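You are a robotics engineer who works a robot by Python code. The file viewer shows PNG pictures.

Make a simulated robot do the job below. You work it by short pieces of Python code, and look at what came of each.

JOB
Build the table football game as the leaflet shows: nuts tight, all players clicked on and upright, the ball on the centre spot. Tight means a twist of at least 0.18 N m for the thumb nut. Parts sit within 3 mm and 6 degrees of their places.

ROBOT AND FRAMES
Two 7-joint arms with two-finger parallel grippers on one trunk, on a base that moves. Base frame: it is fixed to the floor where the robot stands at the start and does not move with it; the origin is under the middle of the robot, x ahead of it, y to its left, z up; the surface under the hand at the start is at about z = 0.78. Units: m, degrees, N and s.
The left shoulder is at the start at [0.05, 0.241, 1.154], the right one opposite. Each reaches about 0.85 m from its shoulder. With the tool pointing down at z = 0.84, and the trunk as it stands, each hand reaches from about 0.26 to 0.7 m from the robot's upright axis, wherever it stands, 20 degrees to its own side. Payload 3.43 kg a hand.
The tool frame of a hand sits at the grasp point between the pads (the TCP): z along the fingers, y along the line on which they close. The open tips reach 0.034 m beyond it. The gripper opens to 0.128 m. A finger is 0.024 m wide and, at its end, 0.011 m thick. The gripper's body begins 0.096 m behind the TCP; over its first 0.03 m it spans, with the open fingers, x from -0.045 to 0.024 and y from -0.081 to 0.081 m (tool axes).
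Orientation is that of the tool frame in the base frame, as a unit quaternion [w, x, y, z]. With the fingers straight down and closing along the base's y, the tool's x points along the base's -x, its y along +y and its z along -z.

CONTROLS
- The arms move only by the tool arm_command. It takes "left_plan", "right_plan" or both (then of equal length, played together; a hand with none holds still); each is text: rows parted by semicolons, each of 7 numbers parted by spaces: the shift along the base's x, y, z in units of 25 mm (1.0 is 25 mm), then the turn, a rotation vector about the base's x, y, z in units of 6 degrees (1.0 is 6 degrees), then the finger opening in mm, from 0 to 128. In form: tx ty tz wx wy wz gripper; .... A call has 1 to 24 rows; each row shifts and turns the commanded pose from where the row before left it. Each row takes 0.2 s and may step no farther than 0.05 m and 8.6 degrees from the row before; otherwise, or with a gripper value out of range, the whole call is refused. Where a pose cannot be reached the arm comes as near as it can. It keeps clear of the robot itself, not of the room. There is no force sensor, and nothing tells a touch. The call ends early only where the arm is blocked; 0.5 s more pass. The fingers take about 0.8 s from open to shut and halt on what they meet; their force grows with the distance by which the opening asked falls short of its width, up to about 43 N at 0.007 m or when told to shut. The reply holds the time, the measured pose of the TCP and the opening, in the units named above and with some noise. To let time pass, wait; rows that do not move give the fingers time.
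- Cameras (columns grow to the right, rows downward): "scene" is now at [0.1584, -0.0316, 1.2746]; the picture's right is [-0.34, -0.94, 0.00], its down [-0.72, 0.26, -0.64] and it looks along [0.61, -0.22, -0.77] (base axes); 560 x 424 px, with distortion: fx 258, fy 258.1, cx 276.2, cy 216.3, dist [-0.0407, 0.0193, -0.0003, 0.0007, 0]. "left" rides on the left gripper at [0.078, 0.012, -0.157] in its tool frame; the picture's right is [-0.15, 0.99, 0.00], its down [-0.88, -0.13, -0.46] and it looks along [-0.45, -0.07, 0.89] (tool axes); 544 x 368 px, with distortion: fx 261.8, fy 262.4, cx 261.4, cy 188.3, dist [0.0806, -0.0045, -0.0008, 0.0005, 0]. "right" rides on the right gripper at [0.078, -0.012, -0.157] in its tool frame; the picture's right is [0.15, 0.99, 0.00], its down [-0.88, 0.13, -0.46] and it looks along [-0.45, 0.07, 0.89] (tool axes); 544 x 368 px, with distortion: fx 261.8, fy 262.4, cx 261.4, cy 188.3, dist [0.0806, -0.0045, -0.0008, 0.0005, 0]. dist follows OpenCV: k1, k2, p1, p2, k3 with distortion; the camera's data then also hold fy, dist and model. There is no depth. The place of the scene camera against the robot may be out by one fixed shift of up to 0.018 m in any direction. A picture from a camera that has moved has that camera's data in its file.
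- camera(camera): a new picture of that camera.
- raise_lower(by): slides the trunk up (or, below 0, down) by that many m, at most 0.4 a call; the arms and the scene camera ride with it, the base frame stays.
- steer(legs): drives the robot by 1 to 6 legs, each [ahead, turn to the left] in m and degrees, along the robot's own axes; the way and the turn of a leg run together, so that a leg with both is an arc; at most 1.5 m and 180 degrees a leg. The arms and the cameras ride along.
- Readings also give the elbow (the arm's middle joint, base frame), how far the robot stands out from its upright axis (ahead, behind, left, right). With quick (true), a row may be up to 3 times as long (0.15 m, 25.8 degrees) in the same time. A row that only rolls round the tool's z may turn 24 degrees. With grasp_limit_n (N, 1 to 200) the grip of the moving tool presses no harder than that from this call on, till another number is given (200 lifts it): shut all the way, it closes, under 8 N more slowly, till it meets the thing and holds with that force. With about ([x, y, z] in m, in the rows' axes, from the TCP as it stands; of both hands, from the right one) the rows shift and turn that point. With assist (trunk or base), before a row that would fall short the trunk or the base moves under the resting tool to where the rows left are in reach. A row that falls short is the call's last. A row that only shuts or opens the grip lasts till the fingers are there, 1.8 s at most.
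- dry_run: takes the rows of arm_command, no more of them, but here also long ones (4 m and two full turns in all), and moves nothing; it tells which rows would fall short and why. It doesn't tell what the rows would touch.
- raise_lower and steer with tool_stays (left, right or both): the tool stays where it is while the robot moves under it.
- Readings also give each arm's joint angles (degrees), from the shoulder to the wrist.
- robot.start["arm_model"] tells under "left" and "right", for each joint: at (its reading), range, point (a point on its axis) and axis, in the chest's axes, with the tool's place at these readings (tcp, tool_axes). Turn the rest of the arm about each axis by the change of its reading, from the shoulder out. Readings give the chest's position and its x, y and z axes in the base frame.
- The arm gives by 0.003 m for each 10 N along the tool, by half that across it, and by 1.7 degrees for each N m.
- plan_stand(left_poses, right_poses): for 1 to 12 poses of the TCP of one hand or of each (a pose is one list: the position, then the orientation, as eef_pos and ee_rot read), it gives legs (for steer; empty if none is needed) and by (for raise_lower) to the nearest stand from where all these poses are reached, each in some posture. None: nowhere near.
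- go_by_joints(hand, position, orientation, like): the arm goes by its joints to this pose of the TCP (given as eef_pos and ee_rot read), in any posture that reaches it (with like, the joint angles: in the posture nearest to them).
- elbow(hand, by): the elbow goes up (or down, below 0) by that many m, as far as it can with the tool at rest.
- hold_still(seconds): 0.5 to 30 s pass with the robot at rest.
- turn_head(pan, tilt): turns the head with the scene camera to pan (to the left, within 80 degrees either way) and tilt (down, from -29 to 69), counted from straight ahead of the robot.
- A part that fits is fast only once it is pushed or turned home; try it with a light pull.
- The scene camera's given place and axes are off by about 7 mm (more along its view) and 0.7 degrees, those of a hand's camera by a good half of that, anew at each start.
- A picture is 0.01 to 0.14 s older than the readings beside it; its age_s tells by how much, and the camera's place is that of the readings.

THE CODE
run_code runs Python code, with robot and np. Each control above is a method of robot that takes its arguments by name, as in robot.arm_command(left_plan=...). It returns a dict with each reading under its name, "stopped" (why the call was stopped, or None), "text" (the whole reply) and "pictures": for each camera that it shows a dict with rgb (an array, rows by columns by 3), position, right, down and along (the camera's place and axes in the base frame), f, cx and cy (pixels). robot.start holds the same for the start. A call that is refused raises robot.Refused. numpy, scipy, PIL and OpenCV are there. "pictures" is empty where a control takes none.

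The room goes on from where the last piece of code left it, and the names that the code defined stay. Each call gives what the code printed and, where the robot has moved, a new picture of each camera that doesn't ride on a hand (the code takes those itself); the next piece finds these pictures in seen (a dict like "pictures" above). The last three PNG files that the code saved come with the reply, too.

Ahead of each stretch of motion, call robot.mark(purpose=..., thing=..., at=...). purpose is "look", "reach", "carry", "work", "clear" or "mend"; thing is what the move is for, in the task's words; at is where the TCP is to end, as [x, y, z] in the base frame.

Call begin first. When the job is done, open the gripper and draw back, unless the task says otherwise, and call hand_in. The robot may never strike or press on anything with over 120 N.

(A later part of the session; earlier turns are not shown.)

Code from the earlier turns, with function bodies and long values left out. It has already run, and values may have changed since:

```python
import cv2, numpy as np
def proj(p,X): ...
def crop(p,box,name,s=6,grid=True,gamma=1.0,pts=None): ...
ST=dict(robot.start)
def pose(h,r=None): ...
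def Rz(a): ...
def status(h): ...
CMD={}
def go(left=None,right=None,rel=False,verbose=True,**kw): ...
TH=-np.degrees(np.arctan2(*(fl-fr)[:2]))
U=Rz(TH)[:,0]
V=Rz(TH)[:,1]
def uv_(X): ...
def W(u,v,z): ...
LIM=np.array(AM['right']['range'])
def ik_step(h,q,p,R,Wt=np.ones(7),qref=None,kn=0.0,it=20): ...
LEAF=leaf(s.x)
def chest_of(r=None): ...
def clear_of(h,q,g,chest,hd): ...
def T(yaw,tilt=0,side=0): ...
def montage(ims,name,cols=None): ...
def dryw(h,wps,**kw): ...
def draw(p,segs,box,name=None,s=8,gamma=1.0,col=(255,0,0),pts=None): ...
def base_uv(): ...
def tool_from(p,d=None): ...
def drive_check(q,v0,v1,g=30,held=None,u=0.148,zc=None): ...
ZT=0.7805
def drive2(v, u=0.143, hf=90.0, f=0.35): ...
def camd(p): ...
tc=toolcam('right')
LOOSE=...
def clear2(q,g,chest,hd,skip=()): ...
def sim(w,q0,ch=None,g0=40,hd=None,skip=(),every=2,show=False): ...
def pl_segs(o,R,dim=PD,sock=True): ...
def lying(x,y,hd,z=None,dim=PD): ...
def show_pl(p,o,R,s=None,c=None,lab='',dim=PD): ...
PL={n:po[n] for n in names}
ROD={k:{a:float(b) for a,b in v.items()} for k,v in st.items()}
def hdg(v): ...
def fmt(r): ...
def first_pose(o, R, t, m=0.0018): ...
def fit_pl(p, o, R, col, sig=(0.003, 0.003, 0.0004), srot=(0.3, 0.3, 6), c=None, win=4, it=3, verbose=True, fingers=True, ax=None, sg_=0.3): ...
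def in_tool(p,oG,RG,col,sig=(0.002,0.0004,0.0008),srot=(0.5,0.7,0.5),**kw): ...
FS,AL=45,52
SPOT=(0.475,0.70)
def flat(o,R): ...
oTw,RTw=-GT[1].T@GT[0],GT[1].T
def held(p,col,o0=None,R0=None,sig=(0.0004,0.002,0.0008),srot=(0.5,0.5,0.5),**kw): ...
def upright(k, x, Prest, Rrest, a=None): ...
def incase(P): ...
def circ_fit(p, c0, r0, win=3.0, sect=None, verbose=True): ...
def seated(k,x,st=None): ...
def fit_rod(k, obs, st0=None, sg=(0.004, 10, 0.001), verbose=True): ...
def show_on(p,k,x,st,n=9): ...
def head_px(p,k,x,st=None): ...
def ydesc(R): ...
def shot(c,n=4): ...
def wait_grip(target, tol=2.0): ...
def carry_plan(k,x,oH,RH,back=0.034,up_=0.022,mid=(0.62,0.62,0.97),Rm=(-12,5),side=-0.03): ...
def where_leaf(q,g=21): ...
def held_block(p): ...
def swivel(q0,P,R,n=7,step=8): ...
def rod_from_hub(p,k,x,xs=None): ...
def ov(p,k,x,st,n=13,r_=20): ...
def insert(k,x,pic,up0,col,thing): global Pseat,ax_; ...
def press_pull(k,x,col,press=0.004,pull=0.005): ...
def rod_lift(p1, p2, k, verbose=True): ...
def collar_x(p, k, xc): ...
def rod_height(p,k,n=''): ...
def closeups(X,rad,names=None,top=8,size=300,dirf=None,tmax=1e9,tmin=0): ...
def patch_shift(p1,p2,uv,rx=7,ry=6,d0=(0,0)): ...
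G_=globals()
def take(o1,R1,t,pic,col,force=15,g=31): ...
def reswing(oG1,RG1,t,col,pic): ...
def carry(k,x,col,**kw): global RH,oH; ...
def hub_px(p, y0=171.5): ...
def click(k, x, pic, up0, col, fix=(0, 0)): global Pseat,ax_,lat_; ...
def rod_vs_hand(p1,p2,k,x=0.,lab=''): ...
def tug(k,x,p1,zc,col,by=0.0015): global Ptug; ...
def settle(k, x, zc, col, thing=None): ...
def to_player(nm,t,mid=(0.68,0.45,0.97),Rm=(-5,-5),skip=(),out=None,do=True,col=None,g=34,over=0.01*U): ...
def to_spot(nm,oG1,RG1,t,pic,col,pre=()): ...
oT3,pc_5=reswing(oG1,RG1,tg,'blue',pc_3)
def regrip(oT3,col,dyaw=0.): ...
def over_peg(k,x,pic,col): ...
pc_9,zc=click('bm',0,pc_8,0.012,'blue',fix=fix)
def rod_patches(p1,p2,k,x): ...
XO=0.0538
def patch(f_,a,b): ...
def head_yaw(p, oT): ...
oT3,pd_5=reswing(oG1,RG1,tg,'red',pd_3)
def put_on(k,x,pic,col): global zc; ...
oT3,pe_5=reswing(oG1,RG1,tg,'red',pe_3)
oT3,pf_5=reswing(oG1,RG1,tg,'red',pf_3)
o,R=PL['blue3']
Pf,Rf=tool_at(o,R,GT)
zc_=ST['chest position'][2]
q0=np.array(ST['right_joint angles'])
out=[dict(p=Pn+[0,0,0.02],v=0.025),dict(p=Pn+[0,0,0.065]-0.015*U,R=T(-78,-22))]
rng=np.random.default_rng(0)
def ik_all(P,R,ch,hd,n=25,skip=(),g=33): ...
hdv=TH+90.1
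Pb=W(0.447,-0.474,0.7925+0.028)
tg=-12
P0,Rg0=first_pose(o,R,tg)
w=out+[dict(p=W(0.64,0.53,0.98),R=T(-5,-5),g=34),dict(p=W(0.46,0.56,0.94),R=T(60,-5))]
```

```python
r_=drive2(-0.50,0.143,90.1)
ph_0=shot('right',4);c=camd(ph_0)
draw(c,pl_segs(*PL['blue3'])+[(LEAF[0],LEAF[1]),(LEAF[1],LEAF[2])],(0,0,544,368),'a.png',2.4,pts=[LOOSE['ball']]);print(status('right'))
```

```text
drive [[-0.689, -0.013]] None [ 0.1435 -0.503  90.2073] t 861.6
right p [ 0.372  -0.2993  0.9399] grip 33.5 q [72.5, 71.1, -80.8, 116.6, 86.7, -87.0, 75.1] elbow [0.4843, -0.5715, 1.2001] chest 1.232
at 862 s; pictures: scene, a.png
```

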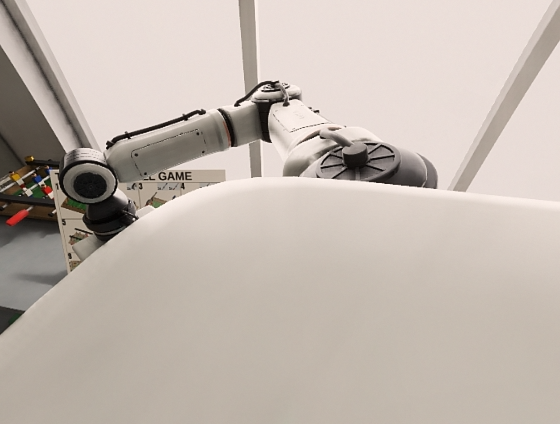

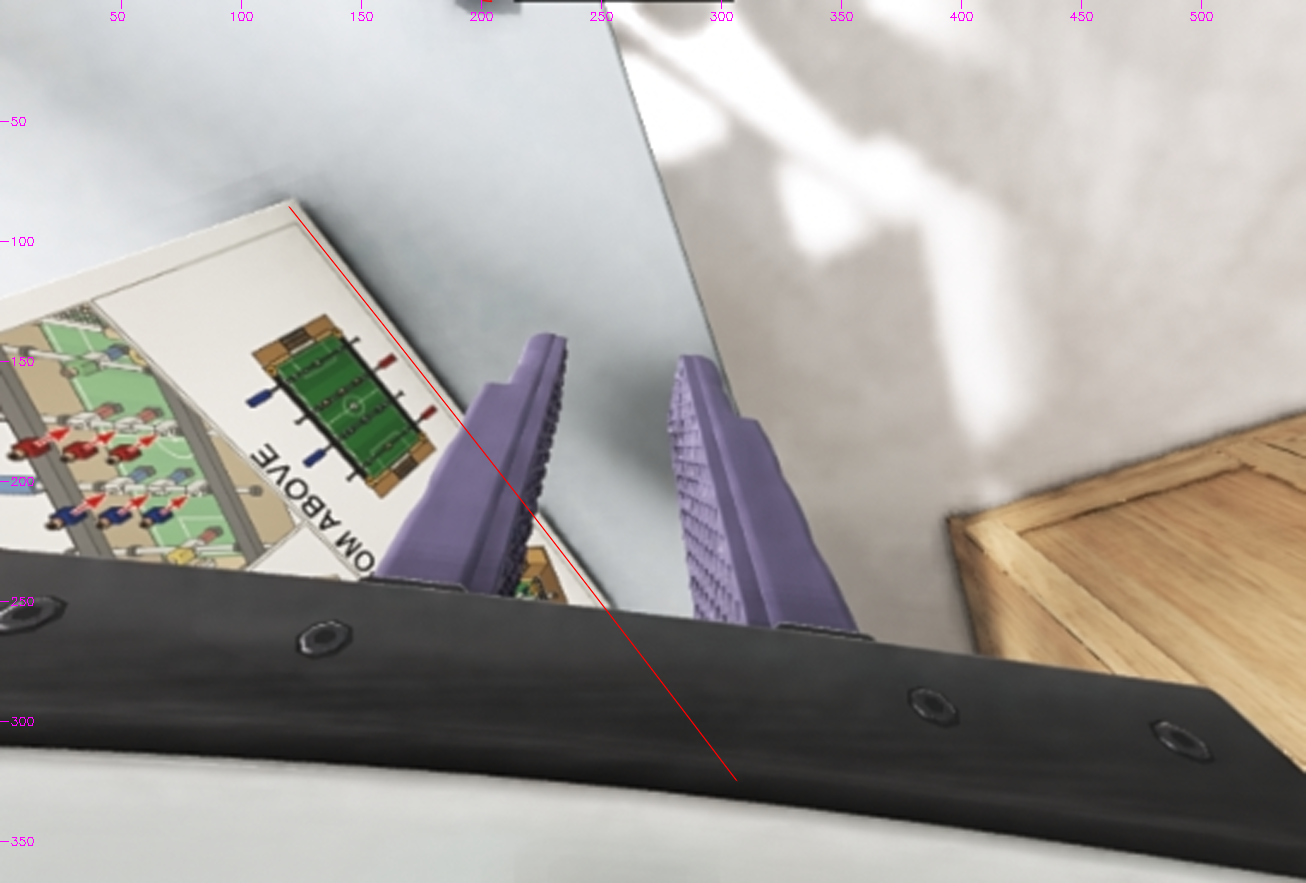

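```python
w=[dict(p=P0+[0,0,0.06]+0.03*V,R=Rg0),dict(p=P0+[0,0,0.03],v=0.03)];r=sim(w+[dict(p=P0)],ST['right_joint angles'],g0=34,skip=('blue3',),every=1);print(fmt(r));assert r['err']<0.001
go(right=w)
ph_1=shot('right',5);o1,R1=fit_pl(ph_1,o,R,'blue');o1,R1=fit_pl(ph_1,*flat(o1,R1),'blue');o1,R1=flat(o1,R1);print(uv_(o1),hdg(R1[:,2]));montage([show_pl(ph_1,o1,R1),cv2.resize(ph_1['rgb'],None,fx=1.6,fy=1.6)],'a.png')
```

```text
err 0.0000 q [ 55.  82. -94. 127.  73. -66.  73.] lim 14@4 dq 3 n 7 {}
right p [ 0.3217 -0.4364  0.8499] grip 33.5 q [55.4, 84.9, -89.8, 131.6, 75.7, -70.3, 72.8] elbow [0.4749, -0.6496, 1.2058] chest 1.232 | err mm [-0.4118 -3.2519  1.848 ] deg 0.21 rows 6 t 863.3
fit blue n 46 rms 0.13 shift [-0.83 -2.3  -0.02] turn [ 0.  -0.   3.5] grow -0.12
fit blue n 46 rms 0.13 shift [-0.   -0.   -0.01] turn [ 0.  -0.   0.1] grow -0.12
[ 0.4624 -0.2807  0.7872] -111.37026423585013
at 863 s; pictures: scene, a.png
```

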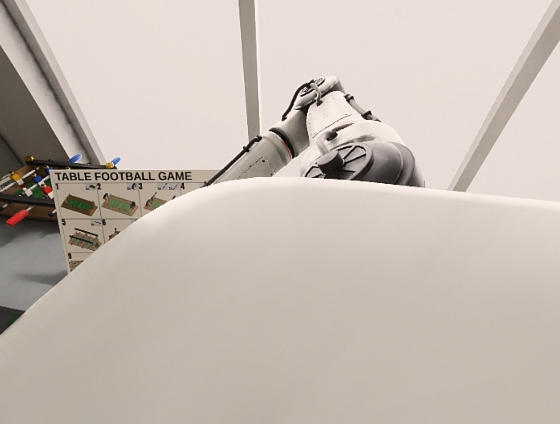

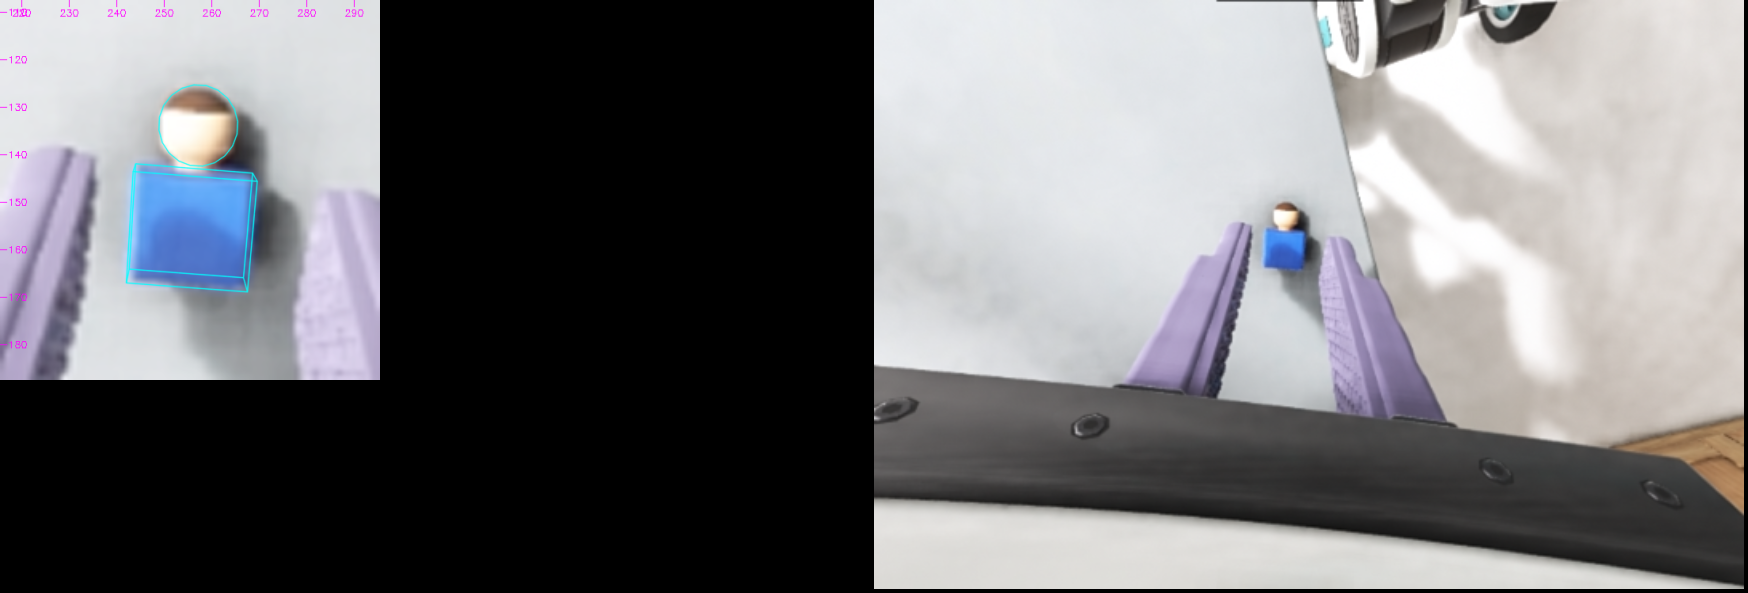

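```python
ph_2,oG1,RG1=take(o1,R1,tg,ph_1,'blue');Pn=CMD['right'][0];vr=base_uv()[1]
w=[dict(p=Pn+[0,0,0.04]),dict(p=W(0.455,vr+0.38,0.945),R=T(58,-5))];r=sim(w,ST['right_joint angles'],g0=21,skip=('blue3',),every=1);print(fmt(r));drive_check(r['q'],vr,0.19,21,u=0.143)
assert 0.020<ST['right_grip_width']<0.023
robot.mark(purpose='carry',thing='blue player',at=[float(v) for v in W(*SPOT,0.816)]);go(right=w,rel=True);LOOSE.pop('blue3')
drive_check(np.array(ST['right_joint angles']),vr,0.19,21,u=0.143)
montage([show_pl(ph_2,oG1,RG1,c=tc),cv2.resize(shot('right',2)['rgb'],None,fx=1.6,fy=1.6)],'a.png')
```

```text
right p [ 0.3225 -0.4352  0.8192] grip 21.8 q [52.3, 81.4, -91.6, 127.1, 72.7, -67.1, 69.1] elbow [0.4746, -0.6348, 1.1894] chest 1.232 | err mm [-0.3804 -2.2067  2.1708] deg 0.37 rows 5 t 865.5
fit blue n 25 rms 0.16 shift [ 1.21 -0.    0.02] turn [ 0.   0.1 -0.1] grow 0.10
in tool [ 1.1  0.  31.5] at [ 0.4633 -0.2805  0.7866]
err 0.0000 q [ 71.  69. -77. 115.  86. -89.  78.] lim 14@4 dq 4 n 6 {}
   drive {'leaf': 0.08, 'table': 0.256, 'case': 0.223, 'wall': 0.307, 'fleaf': 0.076, 'ftable': 0.13}
right p [ 0.3686 -0.2927  0.9445] grip 21.8 q [73.8, 69.6, -80.8, 115.6, 87.6, -88.1, 77.4] elbow [0.4867, -0.5627, 1.1965] chest 1.231 | err mm [-1.9292 -1.3297 -0.5   ] deg 0.56 rows 6 t 867.2
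   drive {'leaf': 0.08, 'table': 0.257, 'case': 0.224, 'wall': 0.308, 'fleaf': 0.076, 'ftable': 0.13}
at 867 s; pictures: scene, a.png
```

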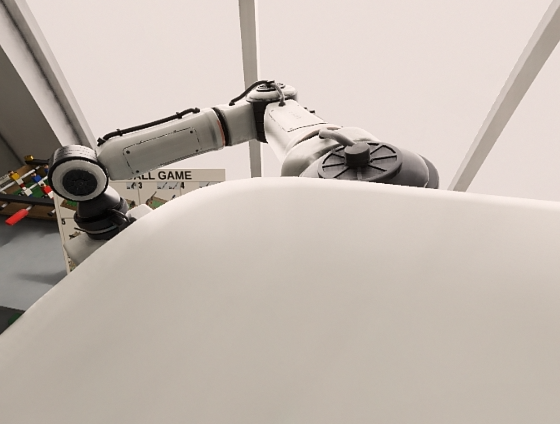

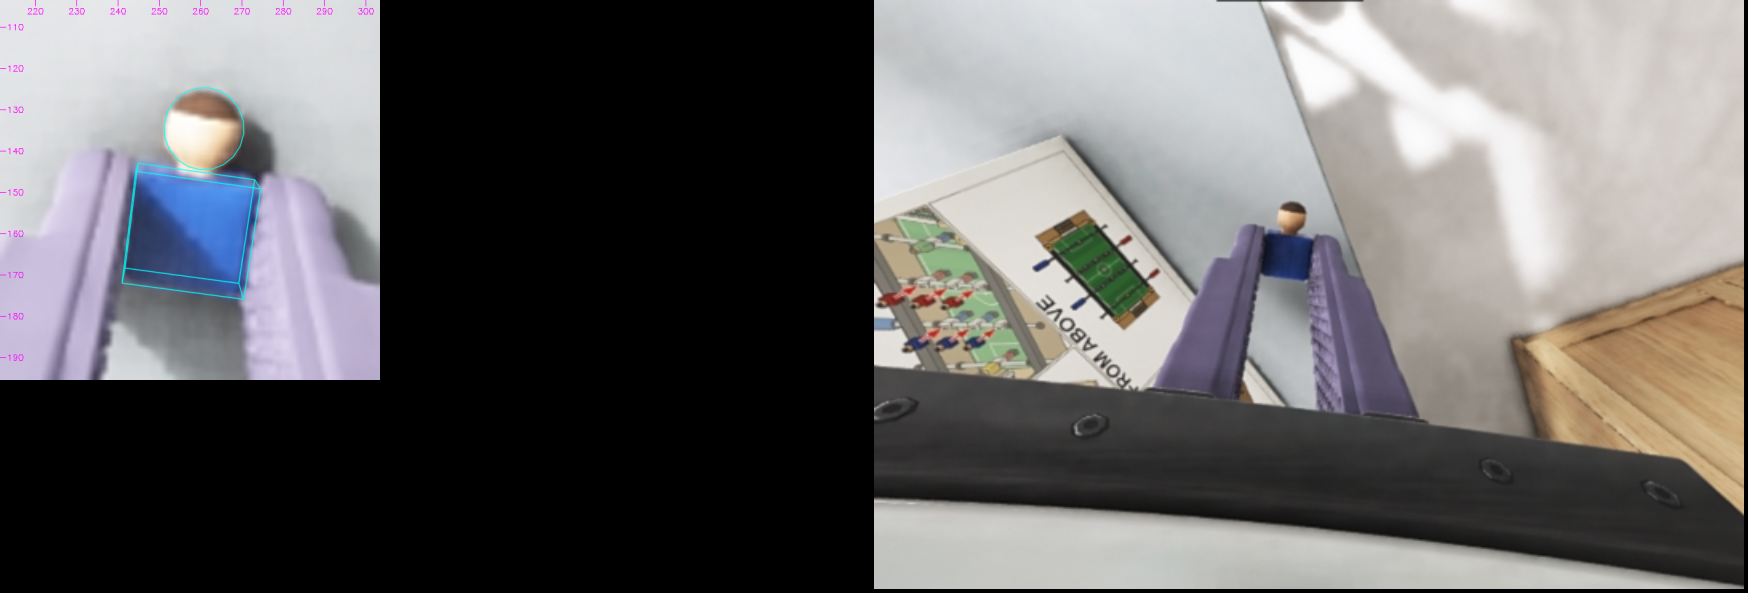

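```python
r_=drive2(0.19,0.143,90.1);print(status('right'))
```

```text
drive [[0.693, -0.107]] None [ 0.1419  0.1914 90.0328] t 870.8
right p [0.6418 0.346  0.9438] grip 21.8 q [73.7, 69.9, -80.8, 115.8, 87.4, -87.8, 77.3] elbow [0.7552, 0.0723, 1.1998] chest 1.230
at 871 s; pictures: scene
```

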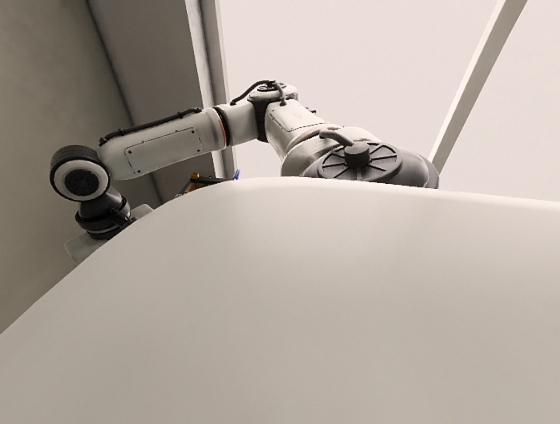

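```python
CMD['right']=pose('right');oS,RS=lying(*SPOT,FS+180,0.7875);Rs=T(FS,tg);Ps=oS-Rs@oG1
w=[dict(p=Ps+[0,0,0.035],R=Rs),dict(p=Ps+[0,0,0.008],v=0.03),dict(p=Ps,n=2)];r=sim(w,ST['right_joint angles'],g0=21,every=1);print(fmt(r));assert r['err']<0.001
robot.mark(purpose='work',thing='blue player (turn it for an upright grasp)',at=[float(v) for v in Ps]);go(right=w,rel=True)
ph_3=shot('right',4);t_,R_=tool_from(ph_3);print('laid at',uv_(t_+R_@oG1));in_tool(ph_3,oG1,RG1,'blue')
oT3,ph_5=reswing(oG1,RG1,tg,'blue',ph_3);dyaw=head_yaw(ph_5,oT3)
```

```text
err 0.0000 q [ 66.  44. -83.  61.  90. -79.  60.] lim 28@6 dq 13 n 8 {}
right p [0.7171 0.4607 0.8218] grip 21.8 q [66.5, 44.1, -82.7, 61.6, 90.3, -79.7, 60.3] elbow [0.7198, 0.1955, 1.1362] chest 1.231 | err mm [-1.0258 -0.4586  3.7603] deg 0.13 rows 8 t 873.3
laid at [0.4725 0.6998 0.7902]
fit blue n 21 rms 0.17 shift [-0.48 -0.    0.22] turn [-0.  -0.2  0.2] grow -0.45
right p [0.7177 0.4602 0.8181] grip 32.7 q [66.2, 43.8, -82.7, 61.2, 90.2, -79.4, 60.1] elbow [0.7179, 0.1964, 1.1377] chest 1.231 | err mm [-0.4258 -0.9586  3.4852] deg 0.19 rows 2 t 874.2
fit blue n 55 rms 0.30 shift [ 0.45  0.53 -0.05] turn [ 0.  -0.1  0.1] grow -0.40
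err 0.0000 q [  60.   41. -105.  101.   13.  -92.  128.] lim 22@6 dq 10 n 10 {}
right p [0.6879 0.4479 0.8127] grip 32.7 q [58.7, 41.3, -103.4, 102.3, 11.8, -92.7, 126.6] elbow [0.7018, 0.191, 1.0986] chest 1.232 | err mm [ 0.6553 -0.7223  2.7106] deg 0.39 rows 10 t 876.7
fit blue n 22 rms 0.10 shift [ 1.   -0.6  -0.82] turn [-0.  -0.   0.6] grow -0.23
player axes err [-0.28 -1.2   2.15] [0.1 0.8 0.2] z 0.7868 0.7859
head [261.52 143.32] model [260.86 143.17] yaw -0.66
at 877 s; pictures: scene, a.png
```

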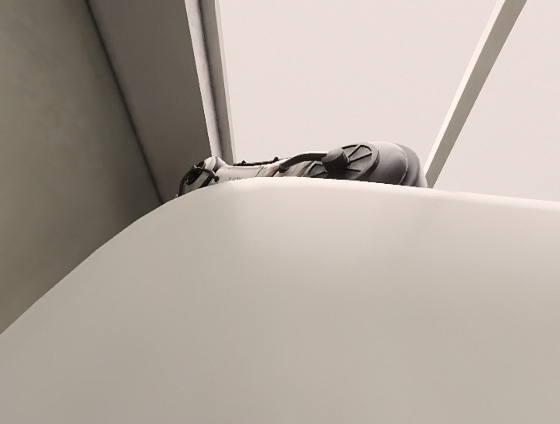

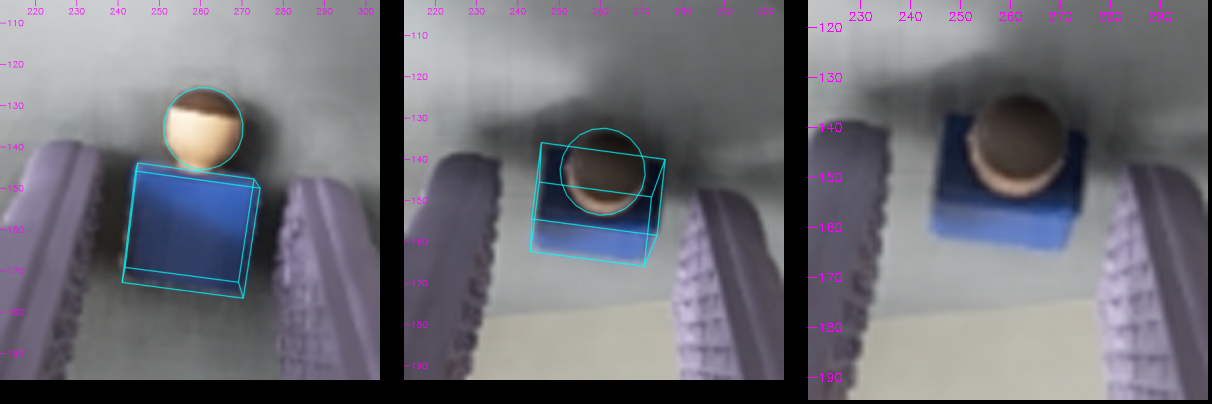

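```python
for P_ in(pc_5,pd_5,pe_5,pf_5,ph_5): circ_fit(P_,(260.5,144),9.9,2,sect=lambda a:30<a<150 or 240<a<300)
oT3=oT3-RTw[:,2]*0.0005
oH,RH=regrip(oT3,'blue',dyaw*0.5)
ph_7,st=carry('bm',-XO,'blue');ch,hd=chest_of();print(where_leaf(np.array(ST['right_joint angles'])))
```

```text
circle [260.26 144.26] 9.99 n 15 med 0.09
circle [261.07 144.54] 9.92 n 16 med 0.07
circle [259.36 144.47] 9.95 n 16 med 0.08
circle [260.   144.23] 9.95 n 16 med 0.10
circle [261.36 143.33] 9.96 n 16 med 0.07
right p [0.6855 0.4479 0.8119] grip 20.9 q [58.5, 41.0, -103.3, 102.2, 11.6, -92.9, 126.7] elbow [0.7014, 0.1905, 1.0993] chest 1.232 | err mm [-0.3019 -0.5529  2.9335] deg 0.42 rows 2 t 877.6
fit blue n 15 rms 0.11 shift [-0.   -0.5   0.02] turn [-0.   0.   0.1] grow -0.01
   held: off in player axes (across, chest, up) [-0.   -0.5   0.02] turn [-0.   0.   0.1]
circle [260.13 145.4 ] 9.87 n 27 med 0.11
head model [260.04 145.21]
err 0.0000 q [  83.  110. -116.   95.  118.  -23.  140.] lim 16@7 dq 8 n 25 {'fcase': 0.02, 'frods': 0.009, 'loose': 0.054, 'floose': 0.021} leaf 0.094
right p [0.899  0.1587 0.9128] grip 20.8 q [84.6, 119.1, -112.5, 100.0, 114.6, -28.9, 139.4] elbow [0.653, -0.1632, 1.2361] chest 1.231 | err mm [-1.3222 -1.7145  4.6475] deg 0.27 rows 24 t 883.0
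locate: n 149 rms 0.08 d mm [-1.21 -0.04 -1.34] deg [ 0.   -0.29  0.07] sd [0.47 0.38 0.27]
fit blue n 16 rms 0.05 shift [ 0.   -0.14 -0.02] turn [-0. -0. -0.] grow -0.05
   held: off in player axes (across, chest, up) [-0.   -0.63  0.01] turn [-0.   0.   0.1]
circle [260.11 145.38] 9.81 n 36 med 0.07
head model [260.06 145.04]
bm from hub: s 0.37 a -0.18 dy 0.68 was 0.15 0.17 0.52 n [32] peg tip moved [ 0.22  0.25 -0.  ]
upper 0.128 fore 0.090 wrist 0.149 body 0.147 elbow [0.663 0.107 1.236]
at 883 s; pictures: scene, r.png, a.png
```

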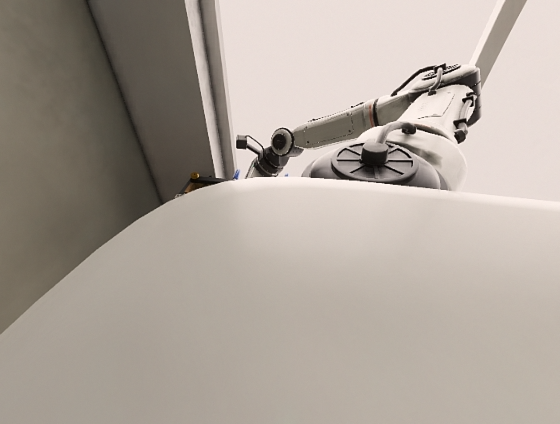

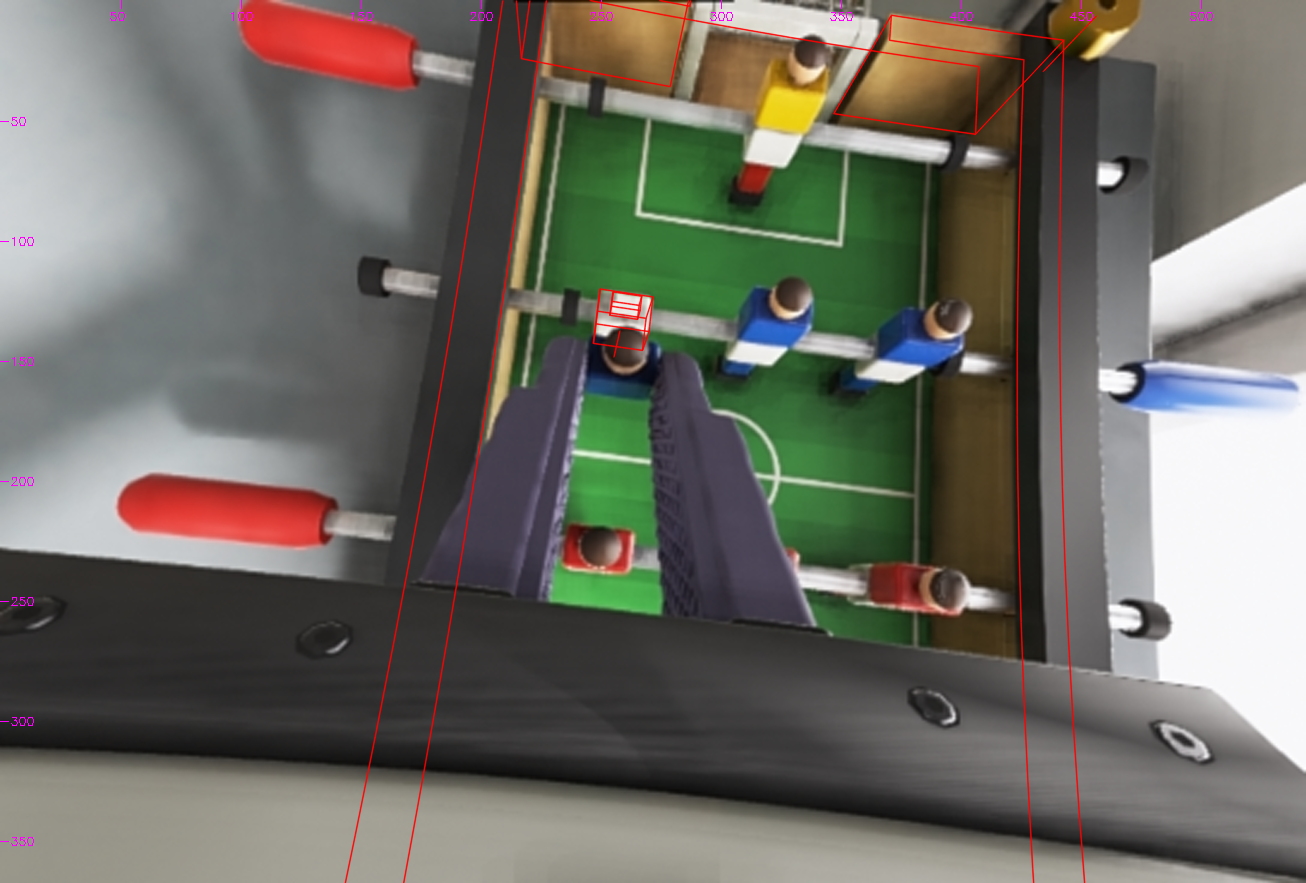

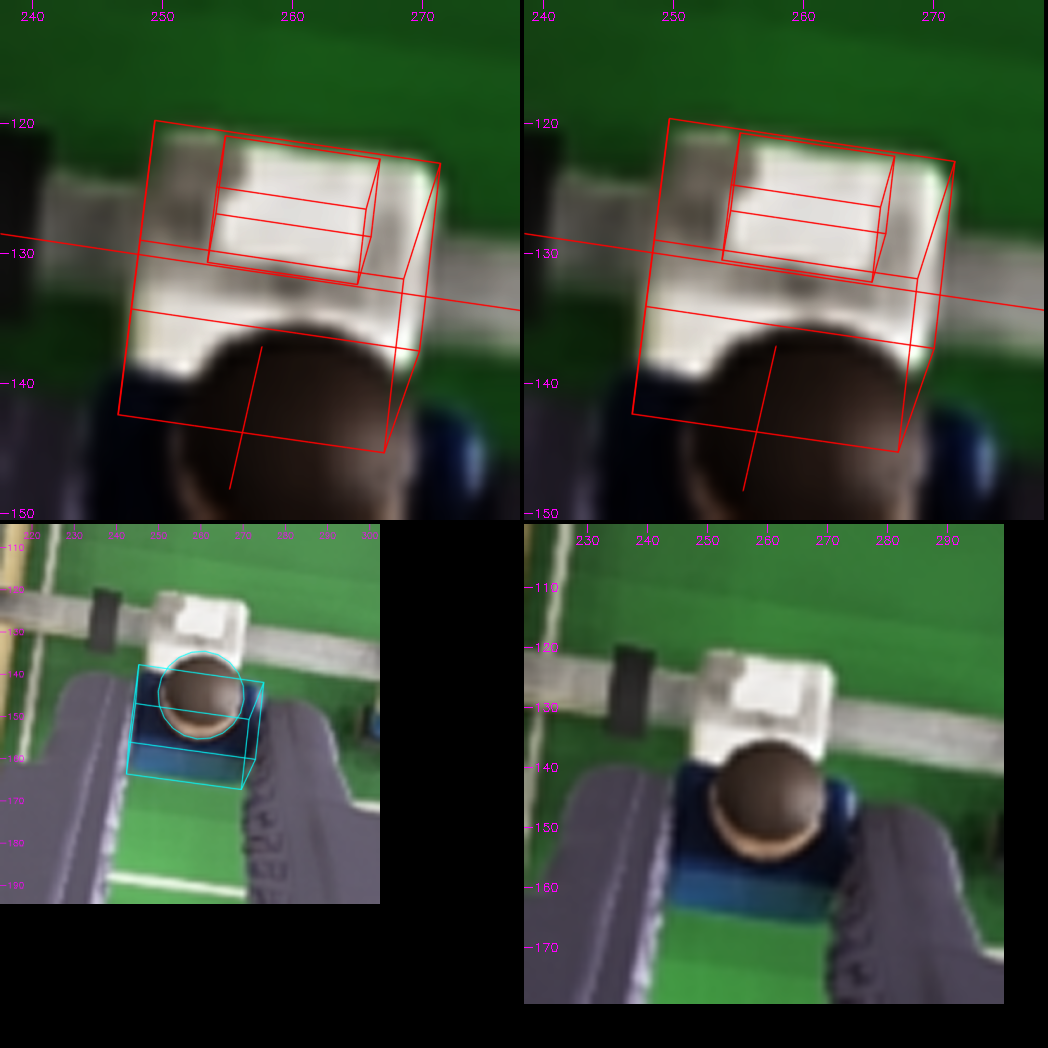

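```python
ROD['bm']=st;oH=oH-RH[:,2]*0.001;oH,RH=held(ph_7,'blue',oH,RH)
ph_8,ph_9,ph_10=put_on('bm',-XO,ph_7,'blue')
if ph_10 is not None: rod_patches(ph_9,ph_10,'bm',-XO)
```

```text
fit blue n 16 rms 0.05 shift [ 0.   -0.31  0.01] turn [-0. -0. -0.] grow -0.01
   held: off in player axes (across, chest, up) [-0.   -0.95 -0.98] turn [-0.   0.   0.1]
right p [0.9124 0.1923 0.8998] grip 20.8 q [83.6, 111.8, -113.2, 95.9, 114.6, -26.6, 143.1] elbow [0.6795, -0.1304, 1.2321] chest 1.231 | err mm [-1.5568 -0.5996  3.5712] deg 0.45 rows 4 t 884.3
locate: n 126 rms 0.06 d mm [-0.12 -0.48 -1.13] deg [ 0.03 -0.27  0.09] sd [0.5  0.42 0.26]
fit blue n 16 rms 0.09 shift [-0.   -0.11  0.02] turn [0.  0.  0.1] grow 0.02
   held: off in player axes (across, chest, up) [-0.   -1.07 -0.97] turn [-0.   0.   0.1]
have-want (case axes) mm [-0.12  0.46 -0.2 ] deg [ 0.05 -0.04  0.  ]
error by model (-0.11 0.49), by hub edges (0.22 0.90) [-11.85  10.28  -0.79   3.7 ]
fix [0.2  0.14]
right p [0.9123 0.1918 0.8897] grip 20.8 q [84.6, 110.8, -116.0, 94.8, 116.5, -25.0, 140.9] elbow [0.6852, -0.1289, 1.2326] chest 1.230 | err mm [-1.6433 -1.2648  6.9775] deg 0.64 rows 6 t 885.9
locate: n 129 rms 0.06 d mm [-0.9  -1.41 -1.05] deg [ 0.05 -0.35  0.15] sd [0.44 0.39 0.24]
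fit blue n 16 rms 0.09 shift [ 0.   -0.03  0.01] turn [ 0.  -0.  -0.1] grow 0.01
   held: off in player axes (across, chest, up) [-0.   -1.1  -0.96] turn [-0.  0.  0.]
have-want (case axes) mm [-0.17 -0.16  0.48] deg [ 0.17 -0.11 -0.1 ]
stops at 0.56 mm [-11.34  11.3   -0.02   2.19]
right p [0.9126 0.192  0.8903] grip 20.8 q [83.8, 110.8, -114.8, 95.0, 115.6, -25.8, 142.0] elbow [0.6834, -0.1285, 1.2304] chest 1.229 | err mm [-1.0608 -0.3351  2.02  ] deg 0.37 rows 2 t 886.6
locate: n 132 rms 0.06 d mm [-0.72 -0.83 -1.22] deg [-0.04 -0.25  0.08] sd [0.42 0.39 0.23]
fit blue n 16 rms 0.05 shift [ 0.   -0.04 -0.  ] turn [-0. -0. -0.] grow -0.01
   held: off in player axes (across, chest, up) [-0.   -1.14 -0.96] turn [-0.  0.  0.]
have-want (case axes) mm [-0.13  0.13  1.39] deg [-0.5   0.04 -0.06]
 against the hand the rod sank 0.03 mm (n 5, worst 0.01 px), the case 0.66 mm
[-11.35  11.35  -0.     2.21]
  x 0.076 z 0.000 shift [-0.02  0.07] 0.09 per mm of lift 0.81
  x 0.141 z 0.000 shift [-0.05  0.12] 0.04 per mm of lift 1.21
  x -0.139 z 0.000 shift [ 0.   -0.03] 0.05 per mm of lift -0.43
  x 0.000 z 0.034 shift [0.01 0.02] 0.04 per mm of lift 0.55
  x 0.054 z 0.000 shift [ 0.22 -0.02] 0.05 per mm of lift 0.68
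  x 0.054 z 0.034 shift [-0.02  0.1 ] 0.05 per mm of lift 0.97
  x -0.054 z -0.012 shift [-0.01  0.04] 0.04 per mm of lift 0.08
  x -0.054 z -0.040 shift [-0.05  0.1 ] 0.08 per mm of lift 0.06
slide 0.00 lift 0.02 roll 0.01 [ 0.01  0.01 -0.01  0.   -0.22  0.02  0.01  0.04  0.  ]
held head [0.03 0.  ]
at 887 s; pictures: scene, a.png
```

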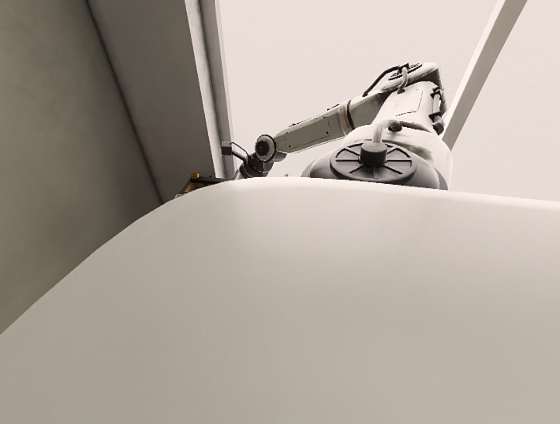

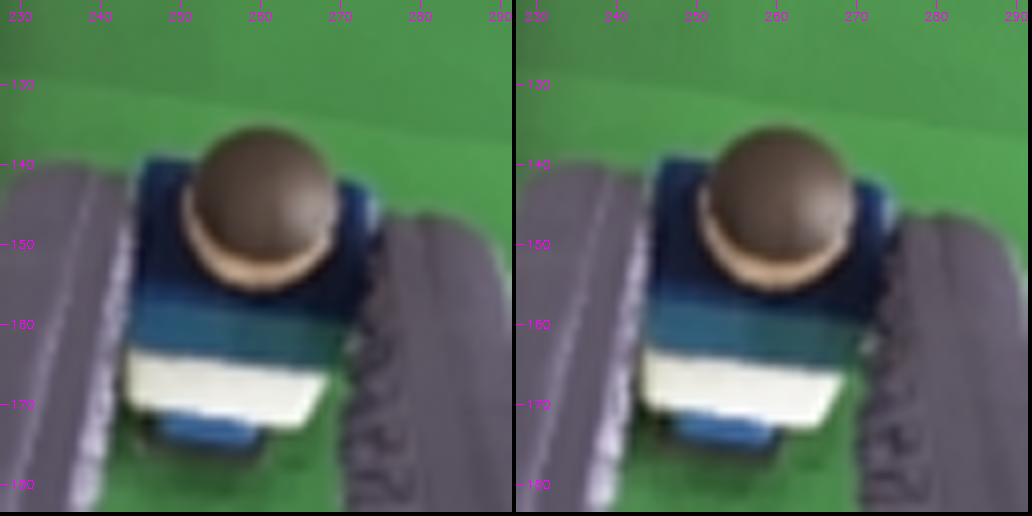

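```python
ph_12=settle('bm',-XO,zc+0.0006,'blue')
for a_,b_ in(('pk13','pk14'),('pk14','pk15'),('pk15','pk16'),('pg_14','pg_15'),('pg_18','pg_19'),('pg_16','pg_18')):
    y_=(141,160,172,184) if a_[1]=='k' else (146,162,170,175)
    print(a_,b_,'head',patch_shift(G_[a_],G_[b_],(260,y_[0]),9,9)[0].round(2),'hub',patch_shift(G_[a_],G_[b_],(254.5,y_[2]+3),12,3)[0].round(2),'foot',patch_shift(G_[a_],G_[b_],(253,y_[3]),9,3)[0].round(2))
```

```text
right p [0.9141 0.1913 0.8905] grip 21.7 q [84.0, 110.9, -115.2, 95.1, 116.1, -25.3, 141.5] elbow [0.6837, -0.1298, 1.2322] chest 1.230 | err mm [ 0.8366 -1.038   3.6996] deg 0.26 rows 3 t 887.7
right p [0.9144 0.1914 0.8908] grip 29.0 q [84.1, 110.9, -115.2, 95.1, 116.1, -25.3, 141.4] elbow [0.6837, -0.1298, 1.2322] chest 1.230 | err mm [ 1.1366 -0.938   3.9996] deg 0.26 rows 1 t 888.9
locate: n 133 rms 0.05 d mm [-1.89 -0.75 -0.5 ] deg [ 0.08 -0.18  0.05] sd [0.39 0.32 0.24]
bm s 0.95 mm  a 0.23 deg  dy 1.04 mm sd [0.06 0.18 0.09] n [(11, 35), (2, 21), (21, 46)] rms 1.66
pk13 pk14 head [1.39 0.3 ] hub [1.01 0.33] foot [1.18 0.25]
pk14 pk15 head [ 0.01 -0.08] hub [-0.02 -0.03] foot [-0.14  0.07]
pk15 pk16 head [0.02 0.17] hub [-0.06  0.13] foot [-0.07  0.13]
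pg_14 pg_15 head [ 0.   -0.02] hub [0.69 0.81] foot [0.67 0.8 ]
pg_18 pg_19 head [0.01 0.01] hub [-0.09  0.03] foot [-0.13  0.02]
pg_16 pg_18 head [-0.01 -0.  ] hub [-0.13 -0.19] foot [ 0.1  -0.16]
at 889 s; pictures: scene, a.png
```

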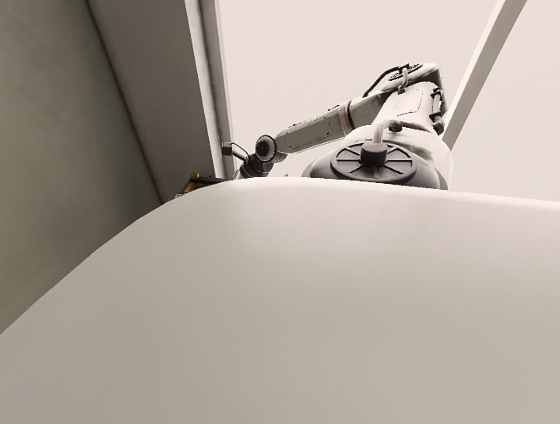

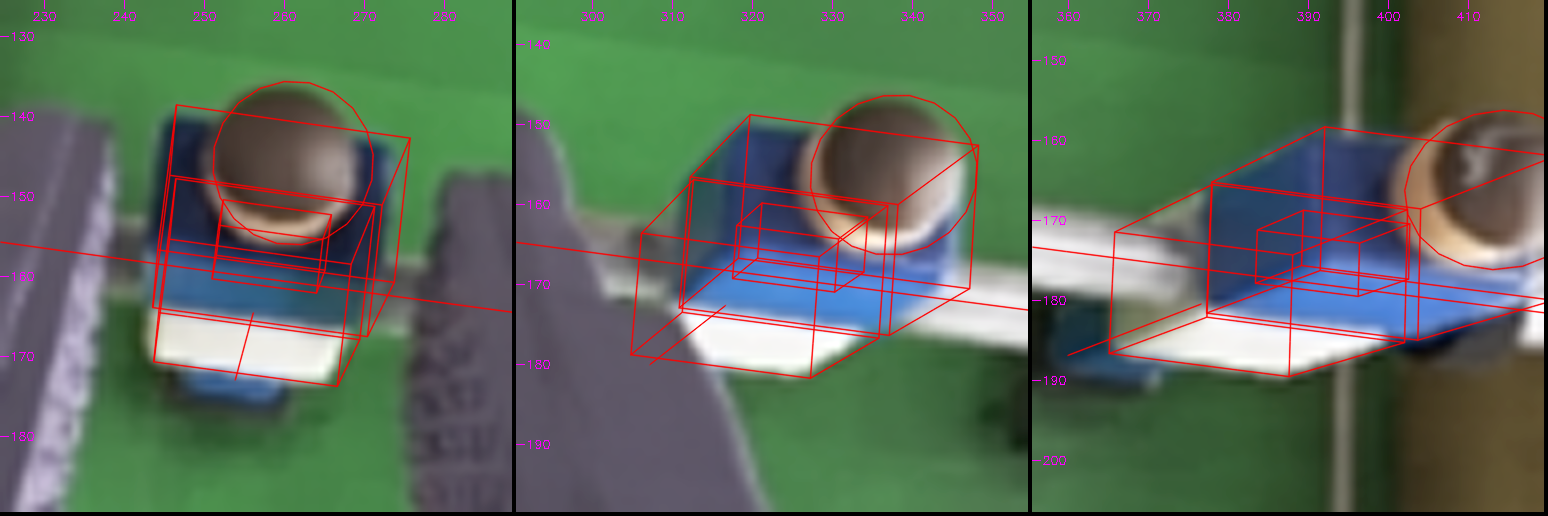

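```python
ROD['bm']=dict(ROD['bm'],s=0.0002)
RB_=0.012;BALL=W(0.447,-0.474,ZT+RB_);Pn,Rn=CMD['right'];q0=np.array(ST['right_joint angles']);zc_=ST['chest position'][2]
out=[dict(p=Pn+[0,0,0.02],v=0.025),dict(p=Pn+[0,0,0.065]-0.015*U,R=T(-78,-22))]
wt=out+[dict(p=W(0.62,0.56,0.98),R=T(-5,-5),g=40),dict(p=W(0.46,0.56,0.94),R=T(45,-8))];r=sim(wt,q0,g0=31,skip=(('bm',-XO),('bm',0)),every=1);print(fmt(r));qt=r['q'];drive_check(qt,0.19,-0.63,40,u=0.143)
def ball_pose(B,y,t,d=0.005): R_=T(y,t);return B-R_[:,2]*(0.034-d),R_
for vr in(-0.55,-0.60,-0.63):
    ch=W(0.143,vr,zc_)
    for y,t in((45,-20),(45,-28),(30,-25),(60,-28),(15,-28)):
        Pb,Rb_=ball_pose(BALL,y,t);r1=sim([dict(p=Pb+[0,0,0.045]+0.06*V+0.02*U,R=Rb_),dict(p=Pb+[0,0,0.03]),dict(p=Pb)],qt,ch=ch,g0=40,skip=('ball',),every=2);print(vr,y,t,fmt(r1))
```

```text
err 0.0000 q [ 75.  73. -84. 115.  91. -85.  87.] lim 22@7 dq 11 n 20 {'fcase': 0.014, 'frods': 0.02, 'floose': 0.044}
   drive {'leaf': 0.068, 'table': 0.248, 'case': 0.212, 'wall': 0.306, 'fleaf': 0.064, 'ftable': 0.124}
-0.55 45 -20 err 0.0000 q [  50.  100. -112.  141.   64.  -48.   86.] lim 1@4 dq 8 n 9 {}
-0.55 45 -28 err 0.0000 q [  50.   98. -109.  134.   82.  -50.   72.] lim 8@4 dq 5 n 9 {}
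-0.55 30 -25 err 0.0000 q [  50.  104. -114.  136.   78.  -40.   83.] lim 6@4 dq 6 n 9 {}
-0.55 60 -28 err 0.0000 q [  50.   93. -107.  134.   78.  -58.   68.] lim 7@4 dq 5 n 9 {}
-0.55 15 -28 err 0.0000 q [  51.  108. -119.  133.   89.  -32.   81.] lim 8@4 dq 7 n 9 {}
-0.6 45 -20 err 0.0000 q [  52.   95. -105.  136.   73.  -53.   85.] lim 6@4 dq 6 n 8 {}
-0.6 45 -28 err 0.0000 q [  52.   93. -103.  128.   89.  -55.   72.] lim 13@4 dq 5 n 8 {}
-0.6 30 -25 err 0.0000 q [  52.   98. -106.  132.   85.  -46.   84.] lim 10@4 dq 6 n 8 {}
-0.6 60 -28 err 0.0000 q [  53.   87. -101.  129.   85.  -63.   67.] lim 13@4 dq 5 n 8 {}
-0.6 15 -28 err 0.0000 q [  51.  103. -110.  130.   93.  -37.   85.] lim 12@4 dq 7 n 8 {}
-0.63 45 -20 err 0.0000 q [  54.   91. -101.  132.   78.  -56.   84.] lim 10@4 dq 5 n 7 {}
-0.63 45 -28 err 0.0000 q [  54.   89. -100.  125.   92.  -58.   72.] lim 17@4 dq 5 n 7 {}
-0.63 30 -25 err 0.0000 q [  53.   95. -103.  129.   89.  -49.   84.] lim 13@4 dq 6 n 7 {}
-0.63 60 -28 err 0.0000 q [ 55.  84. -99. 124.  89. -66.  66.] lim 18@4 dq 7 n 7 {}
-0.63 15 -28 err 0.0000 q [  52.   99. -106.  127.   96.  -40.   86.] lim 14@4 dq 7 n 8 {}
at 889 s; pictures: none, as the robot has not moved
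```

```python
Pb,Rb_=ball_pose(BALL,45,-25)
robot.mark(purpose='reach',thing='ball',at=[float(v) for v in Pb]);go(right=wt,rel=True)
q_=np.array(ST['right_joint angles']);drive_check(q_,0.19,-0.60,40,u=0.143)
ok=min(min(clear_of('right',q_,40,W(0.143,vv,zc_),TH+90)[0][k] for k in('leaf','fleaf')) for vv in np.linspace(0.19,-0.6,20))>0.05;print(ok)
if ok:
    r_=drive2(-0.60,0.143,90.1);pi_0=shot('right',4);draw(camd(pi_0),[(LEAF[0],LEAF[1]),(LEAF[1],LEAF[2])],(0,0,544,368),'a.png',2.4,pts=[BALL]);print(status('right'))
```

```text
right p [0.6427 0.3346 0.9437] grip 39.0 q [74.3, 72.5, -82.6, 115.3, 90.8, -85.5, 87.1] elbow [0.7549, 0.0602, 1.2059] chest 1.231 | err mm [ 0.2443 -0.7366  3.7   ] deg 0.30 rows 20 t 893.8
   drive {'leaf': 0.07, 'table': 0.25, 'case': 0.214, 'wall': 0.306, 'fleaf': 0.067, 'ftable': 0.126}
True
drive [[-0.79, 0.067]] None [ 0.1416 -0.593  90.0328] t 898.1
right p [ 0.3349 -0.3876  0.942 ] grip 39.5 q [74.3, 72.7, -82.5, 115.5, 90.8, -85.3, 87.2] elbow [0.4453, -0.6648, 1.2053] chest 1.232
at 898 s; pictures: scene, a.png
```

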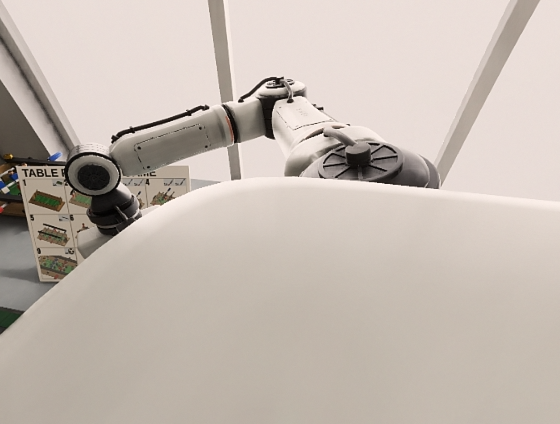

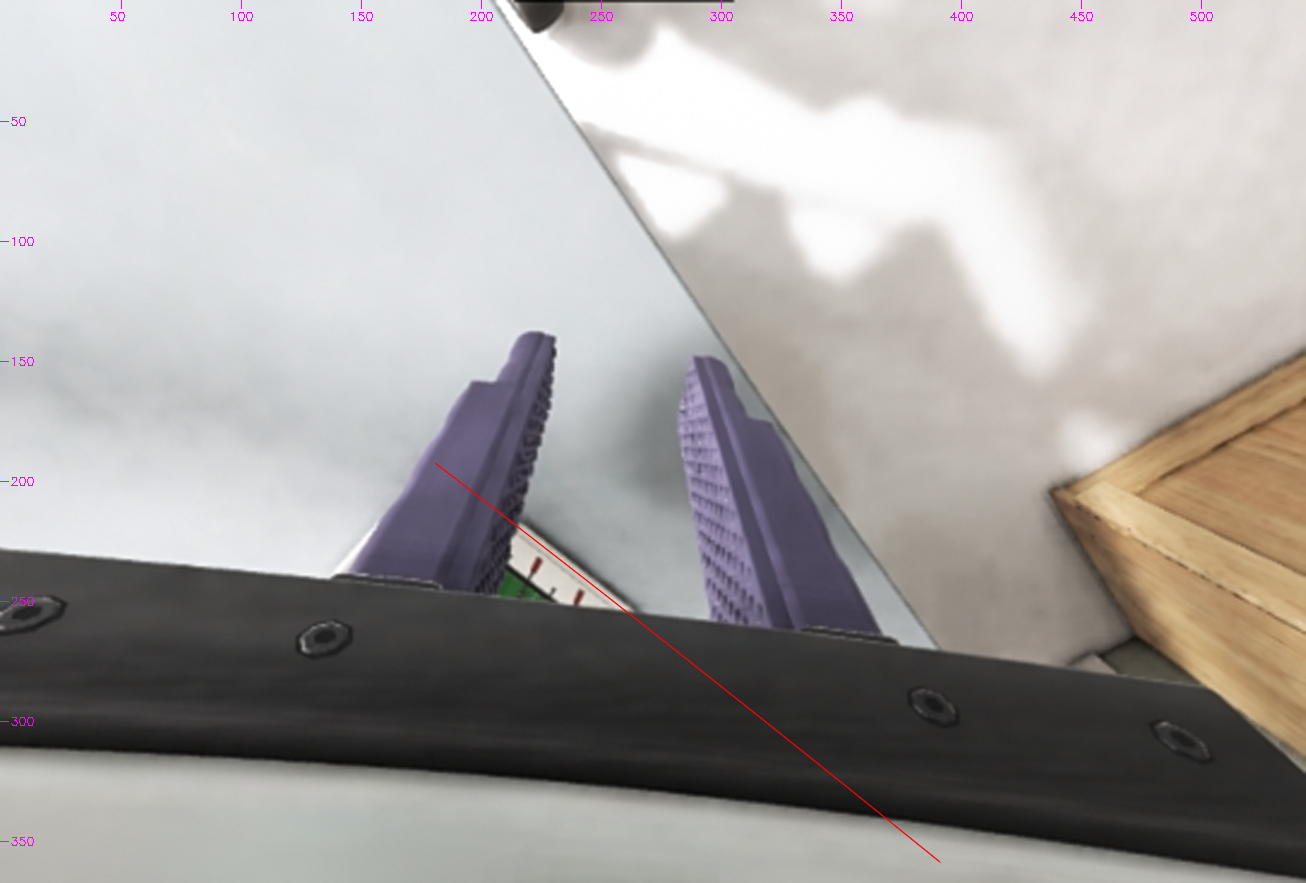

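```python
w=[dict(p=Pb+[0,0,0.055]+0.06*V+0.015*U,R=Rb_),dict(p=Pb+[0,0,0.033],v=0.03)];r=sim(w+[dict(p=Pb)],ST['right_joint angles'],g0=40,skip=('ball',),every=1);print(fmt(r));assert r['err']<0.001;dryw('right',w+[dict(p=Pb)])
go(right=w)
pi_1=shot('right',6);c=camd(pi_1);uv=proj(c,BALL[None])[0];print(uv,262*RB_/((BALL-c['position'])@c['along']))
montage([crop(pi_1,(uv[0]-30,uv[1]-30,uv[0]+30,uv[1]+30),None,9,pts=[uv]),cv2.resize(pi_1['rgb'],None,fx=1.6,fy=1.6)],'a.png')
```

```text
err 0.0000 q [  51.   94. -104.  132.   82.  -53.   77.] lim 9@4 dq 5 n 9 {}
dry: every row is in reach
right p [ 0.2377 -0.6071  0.8534] grip 39.5 q [49.8, 99.1, -97.2, 136.4, 86.2, -57.1, 75.9] elbow [0.4124, -0.793, 1.2481] chest 1.232 | err mm [ 0.4643 -0.5636  1.6171] deg 0.28 rows 8 t 900.7
[253.8351 164.688 ] 14.029949696937997
at 901 s; pictures: scene, a.png
```

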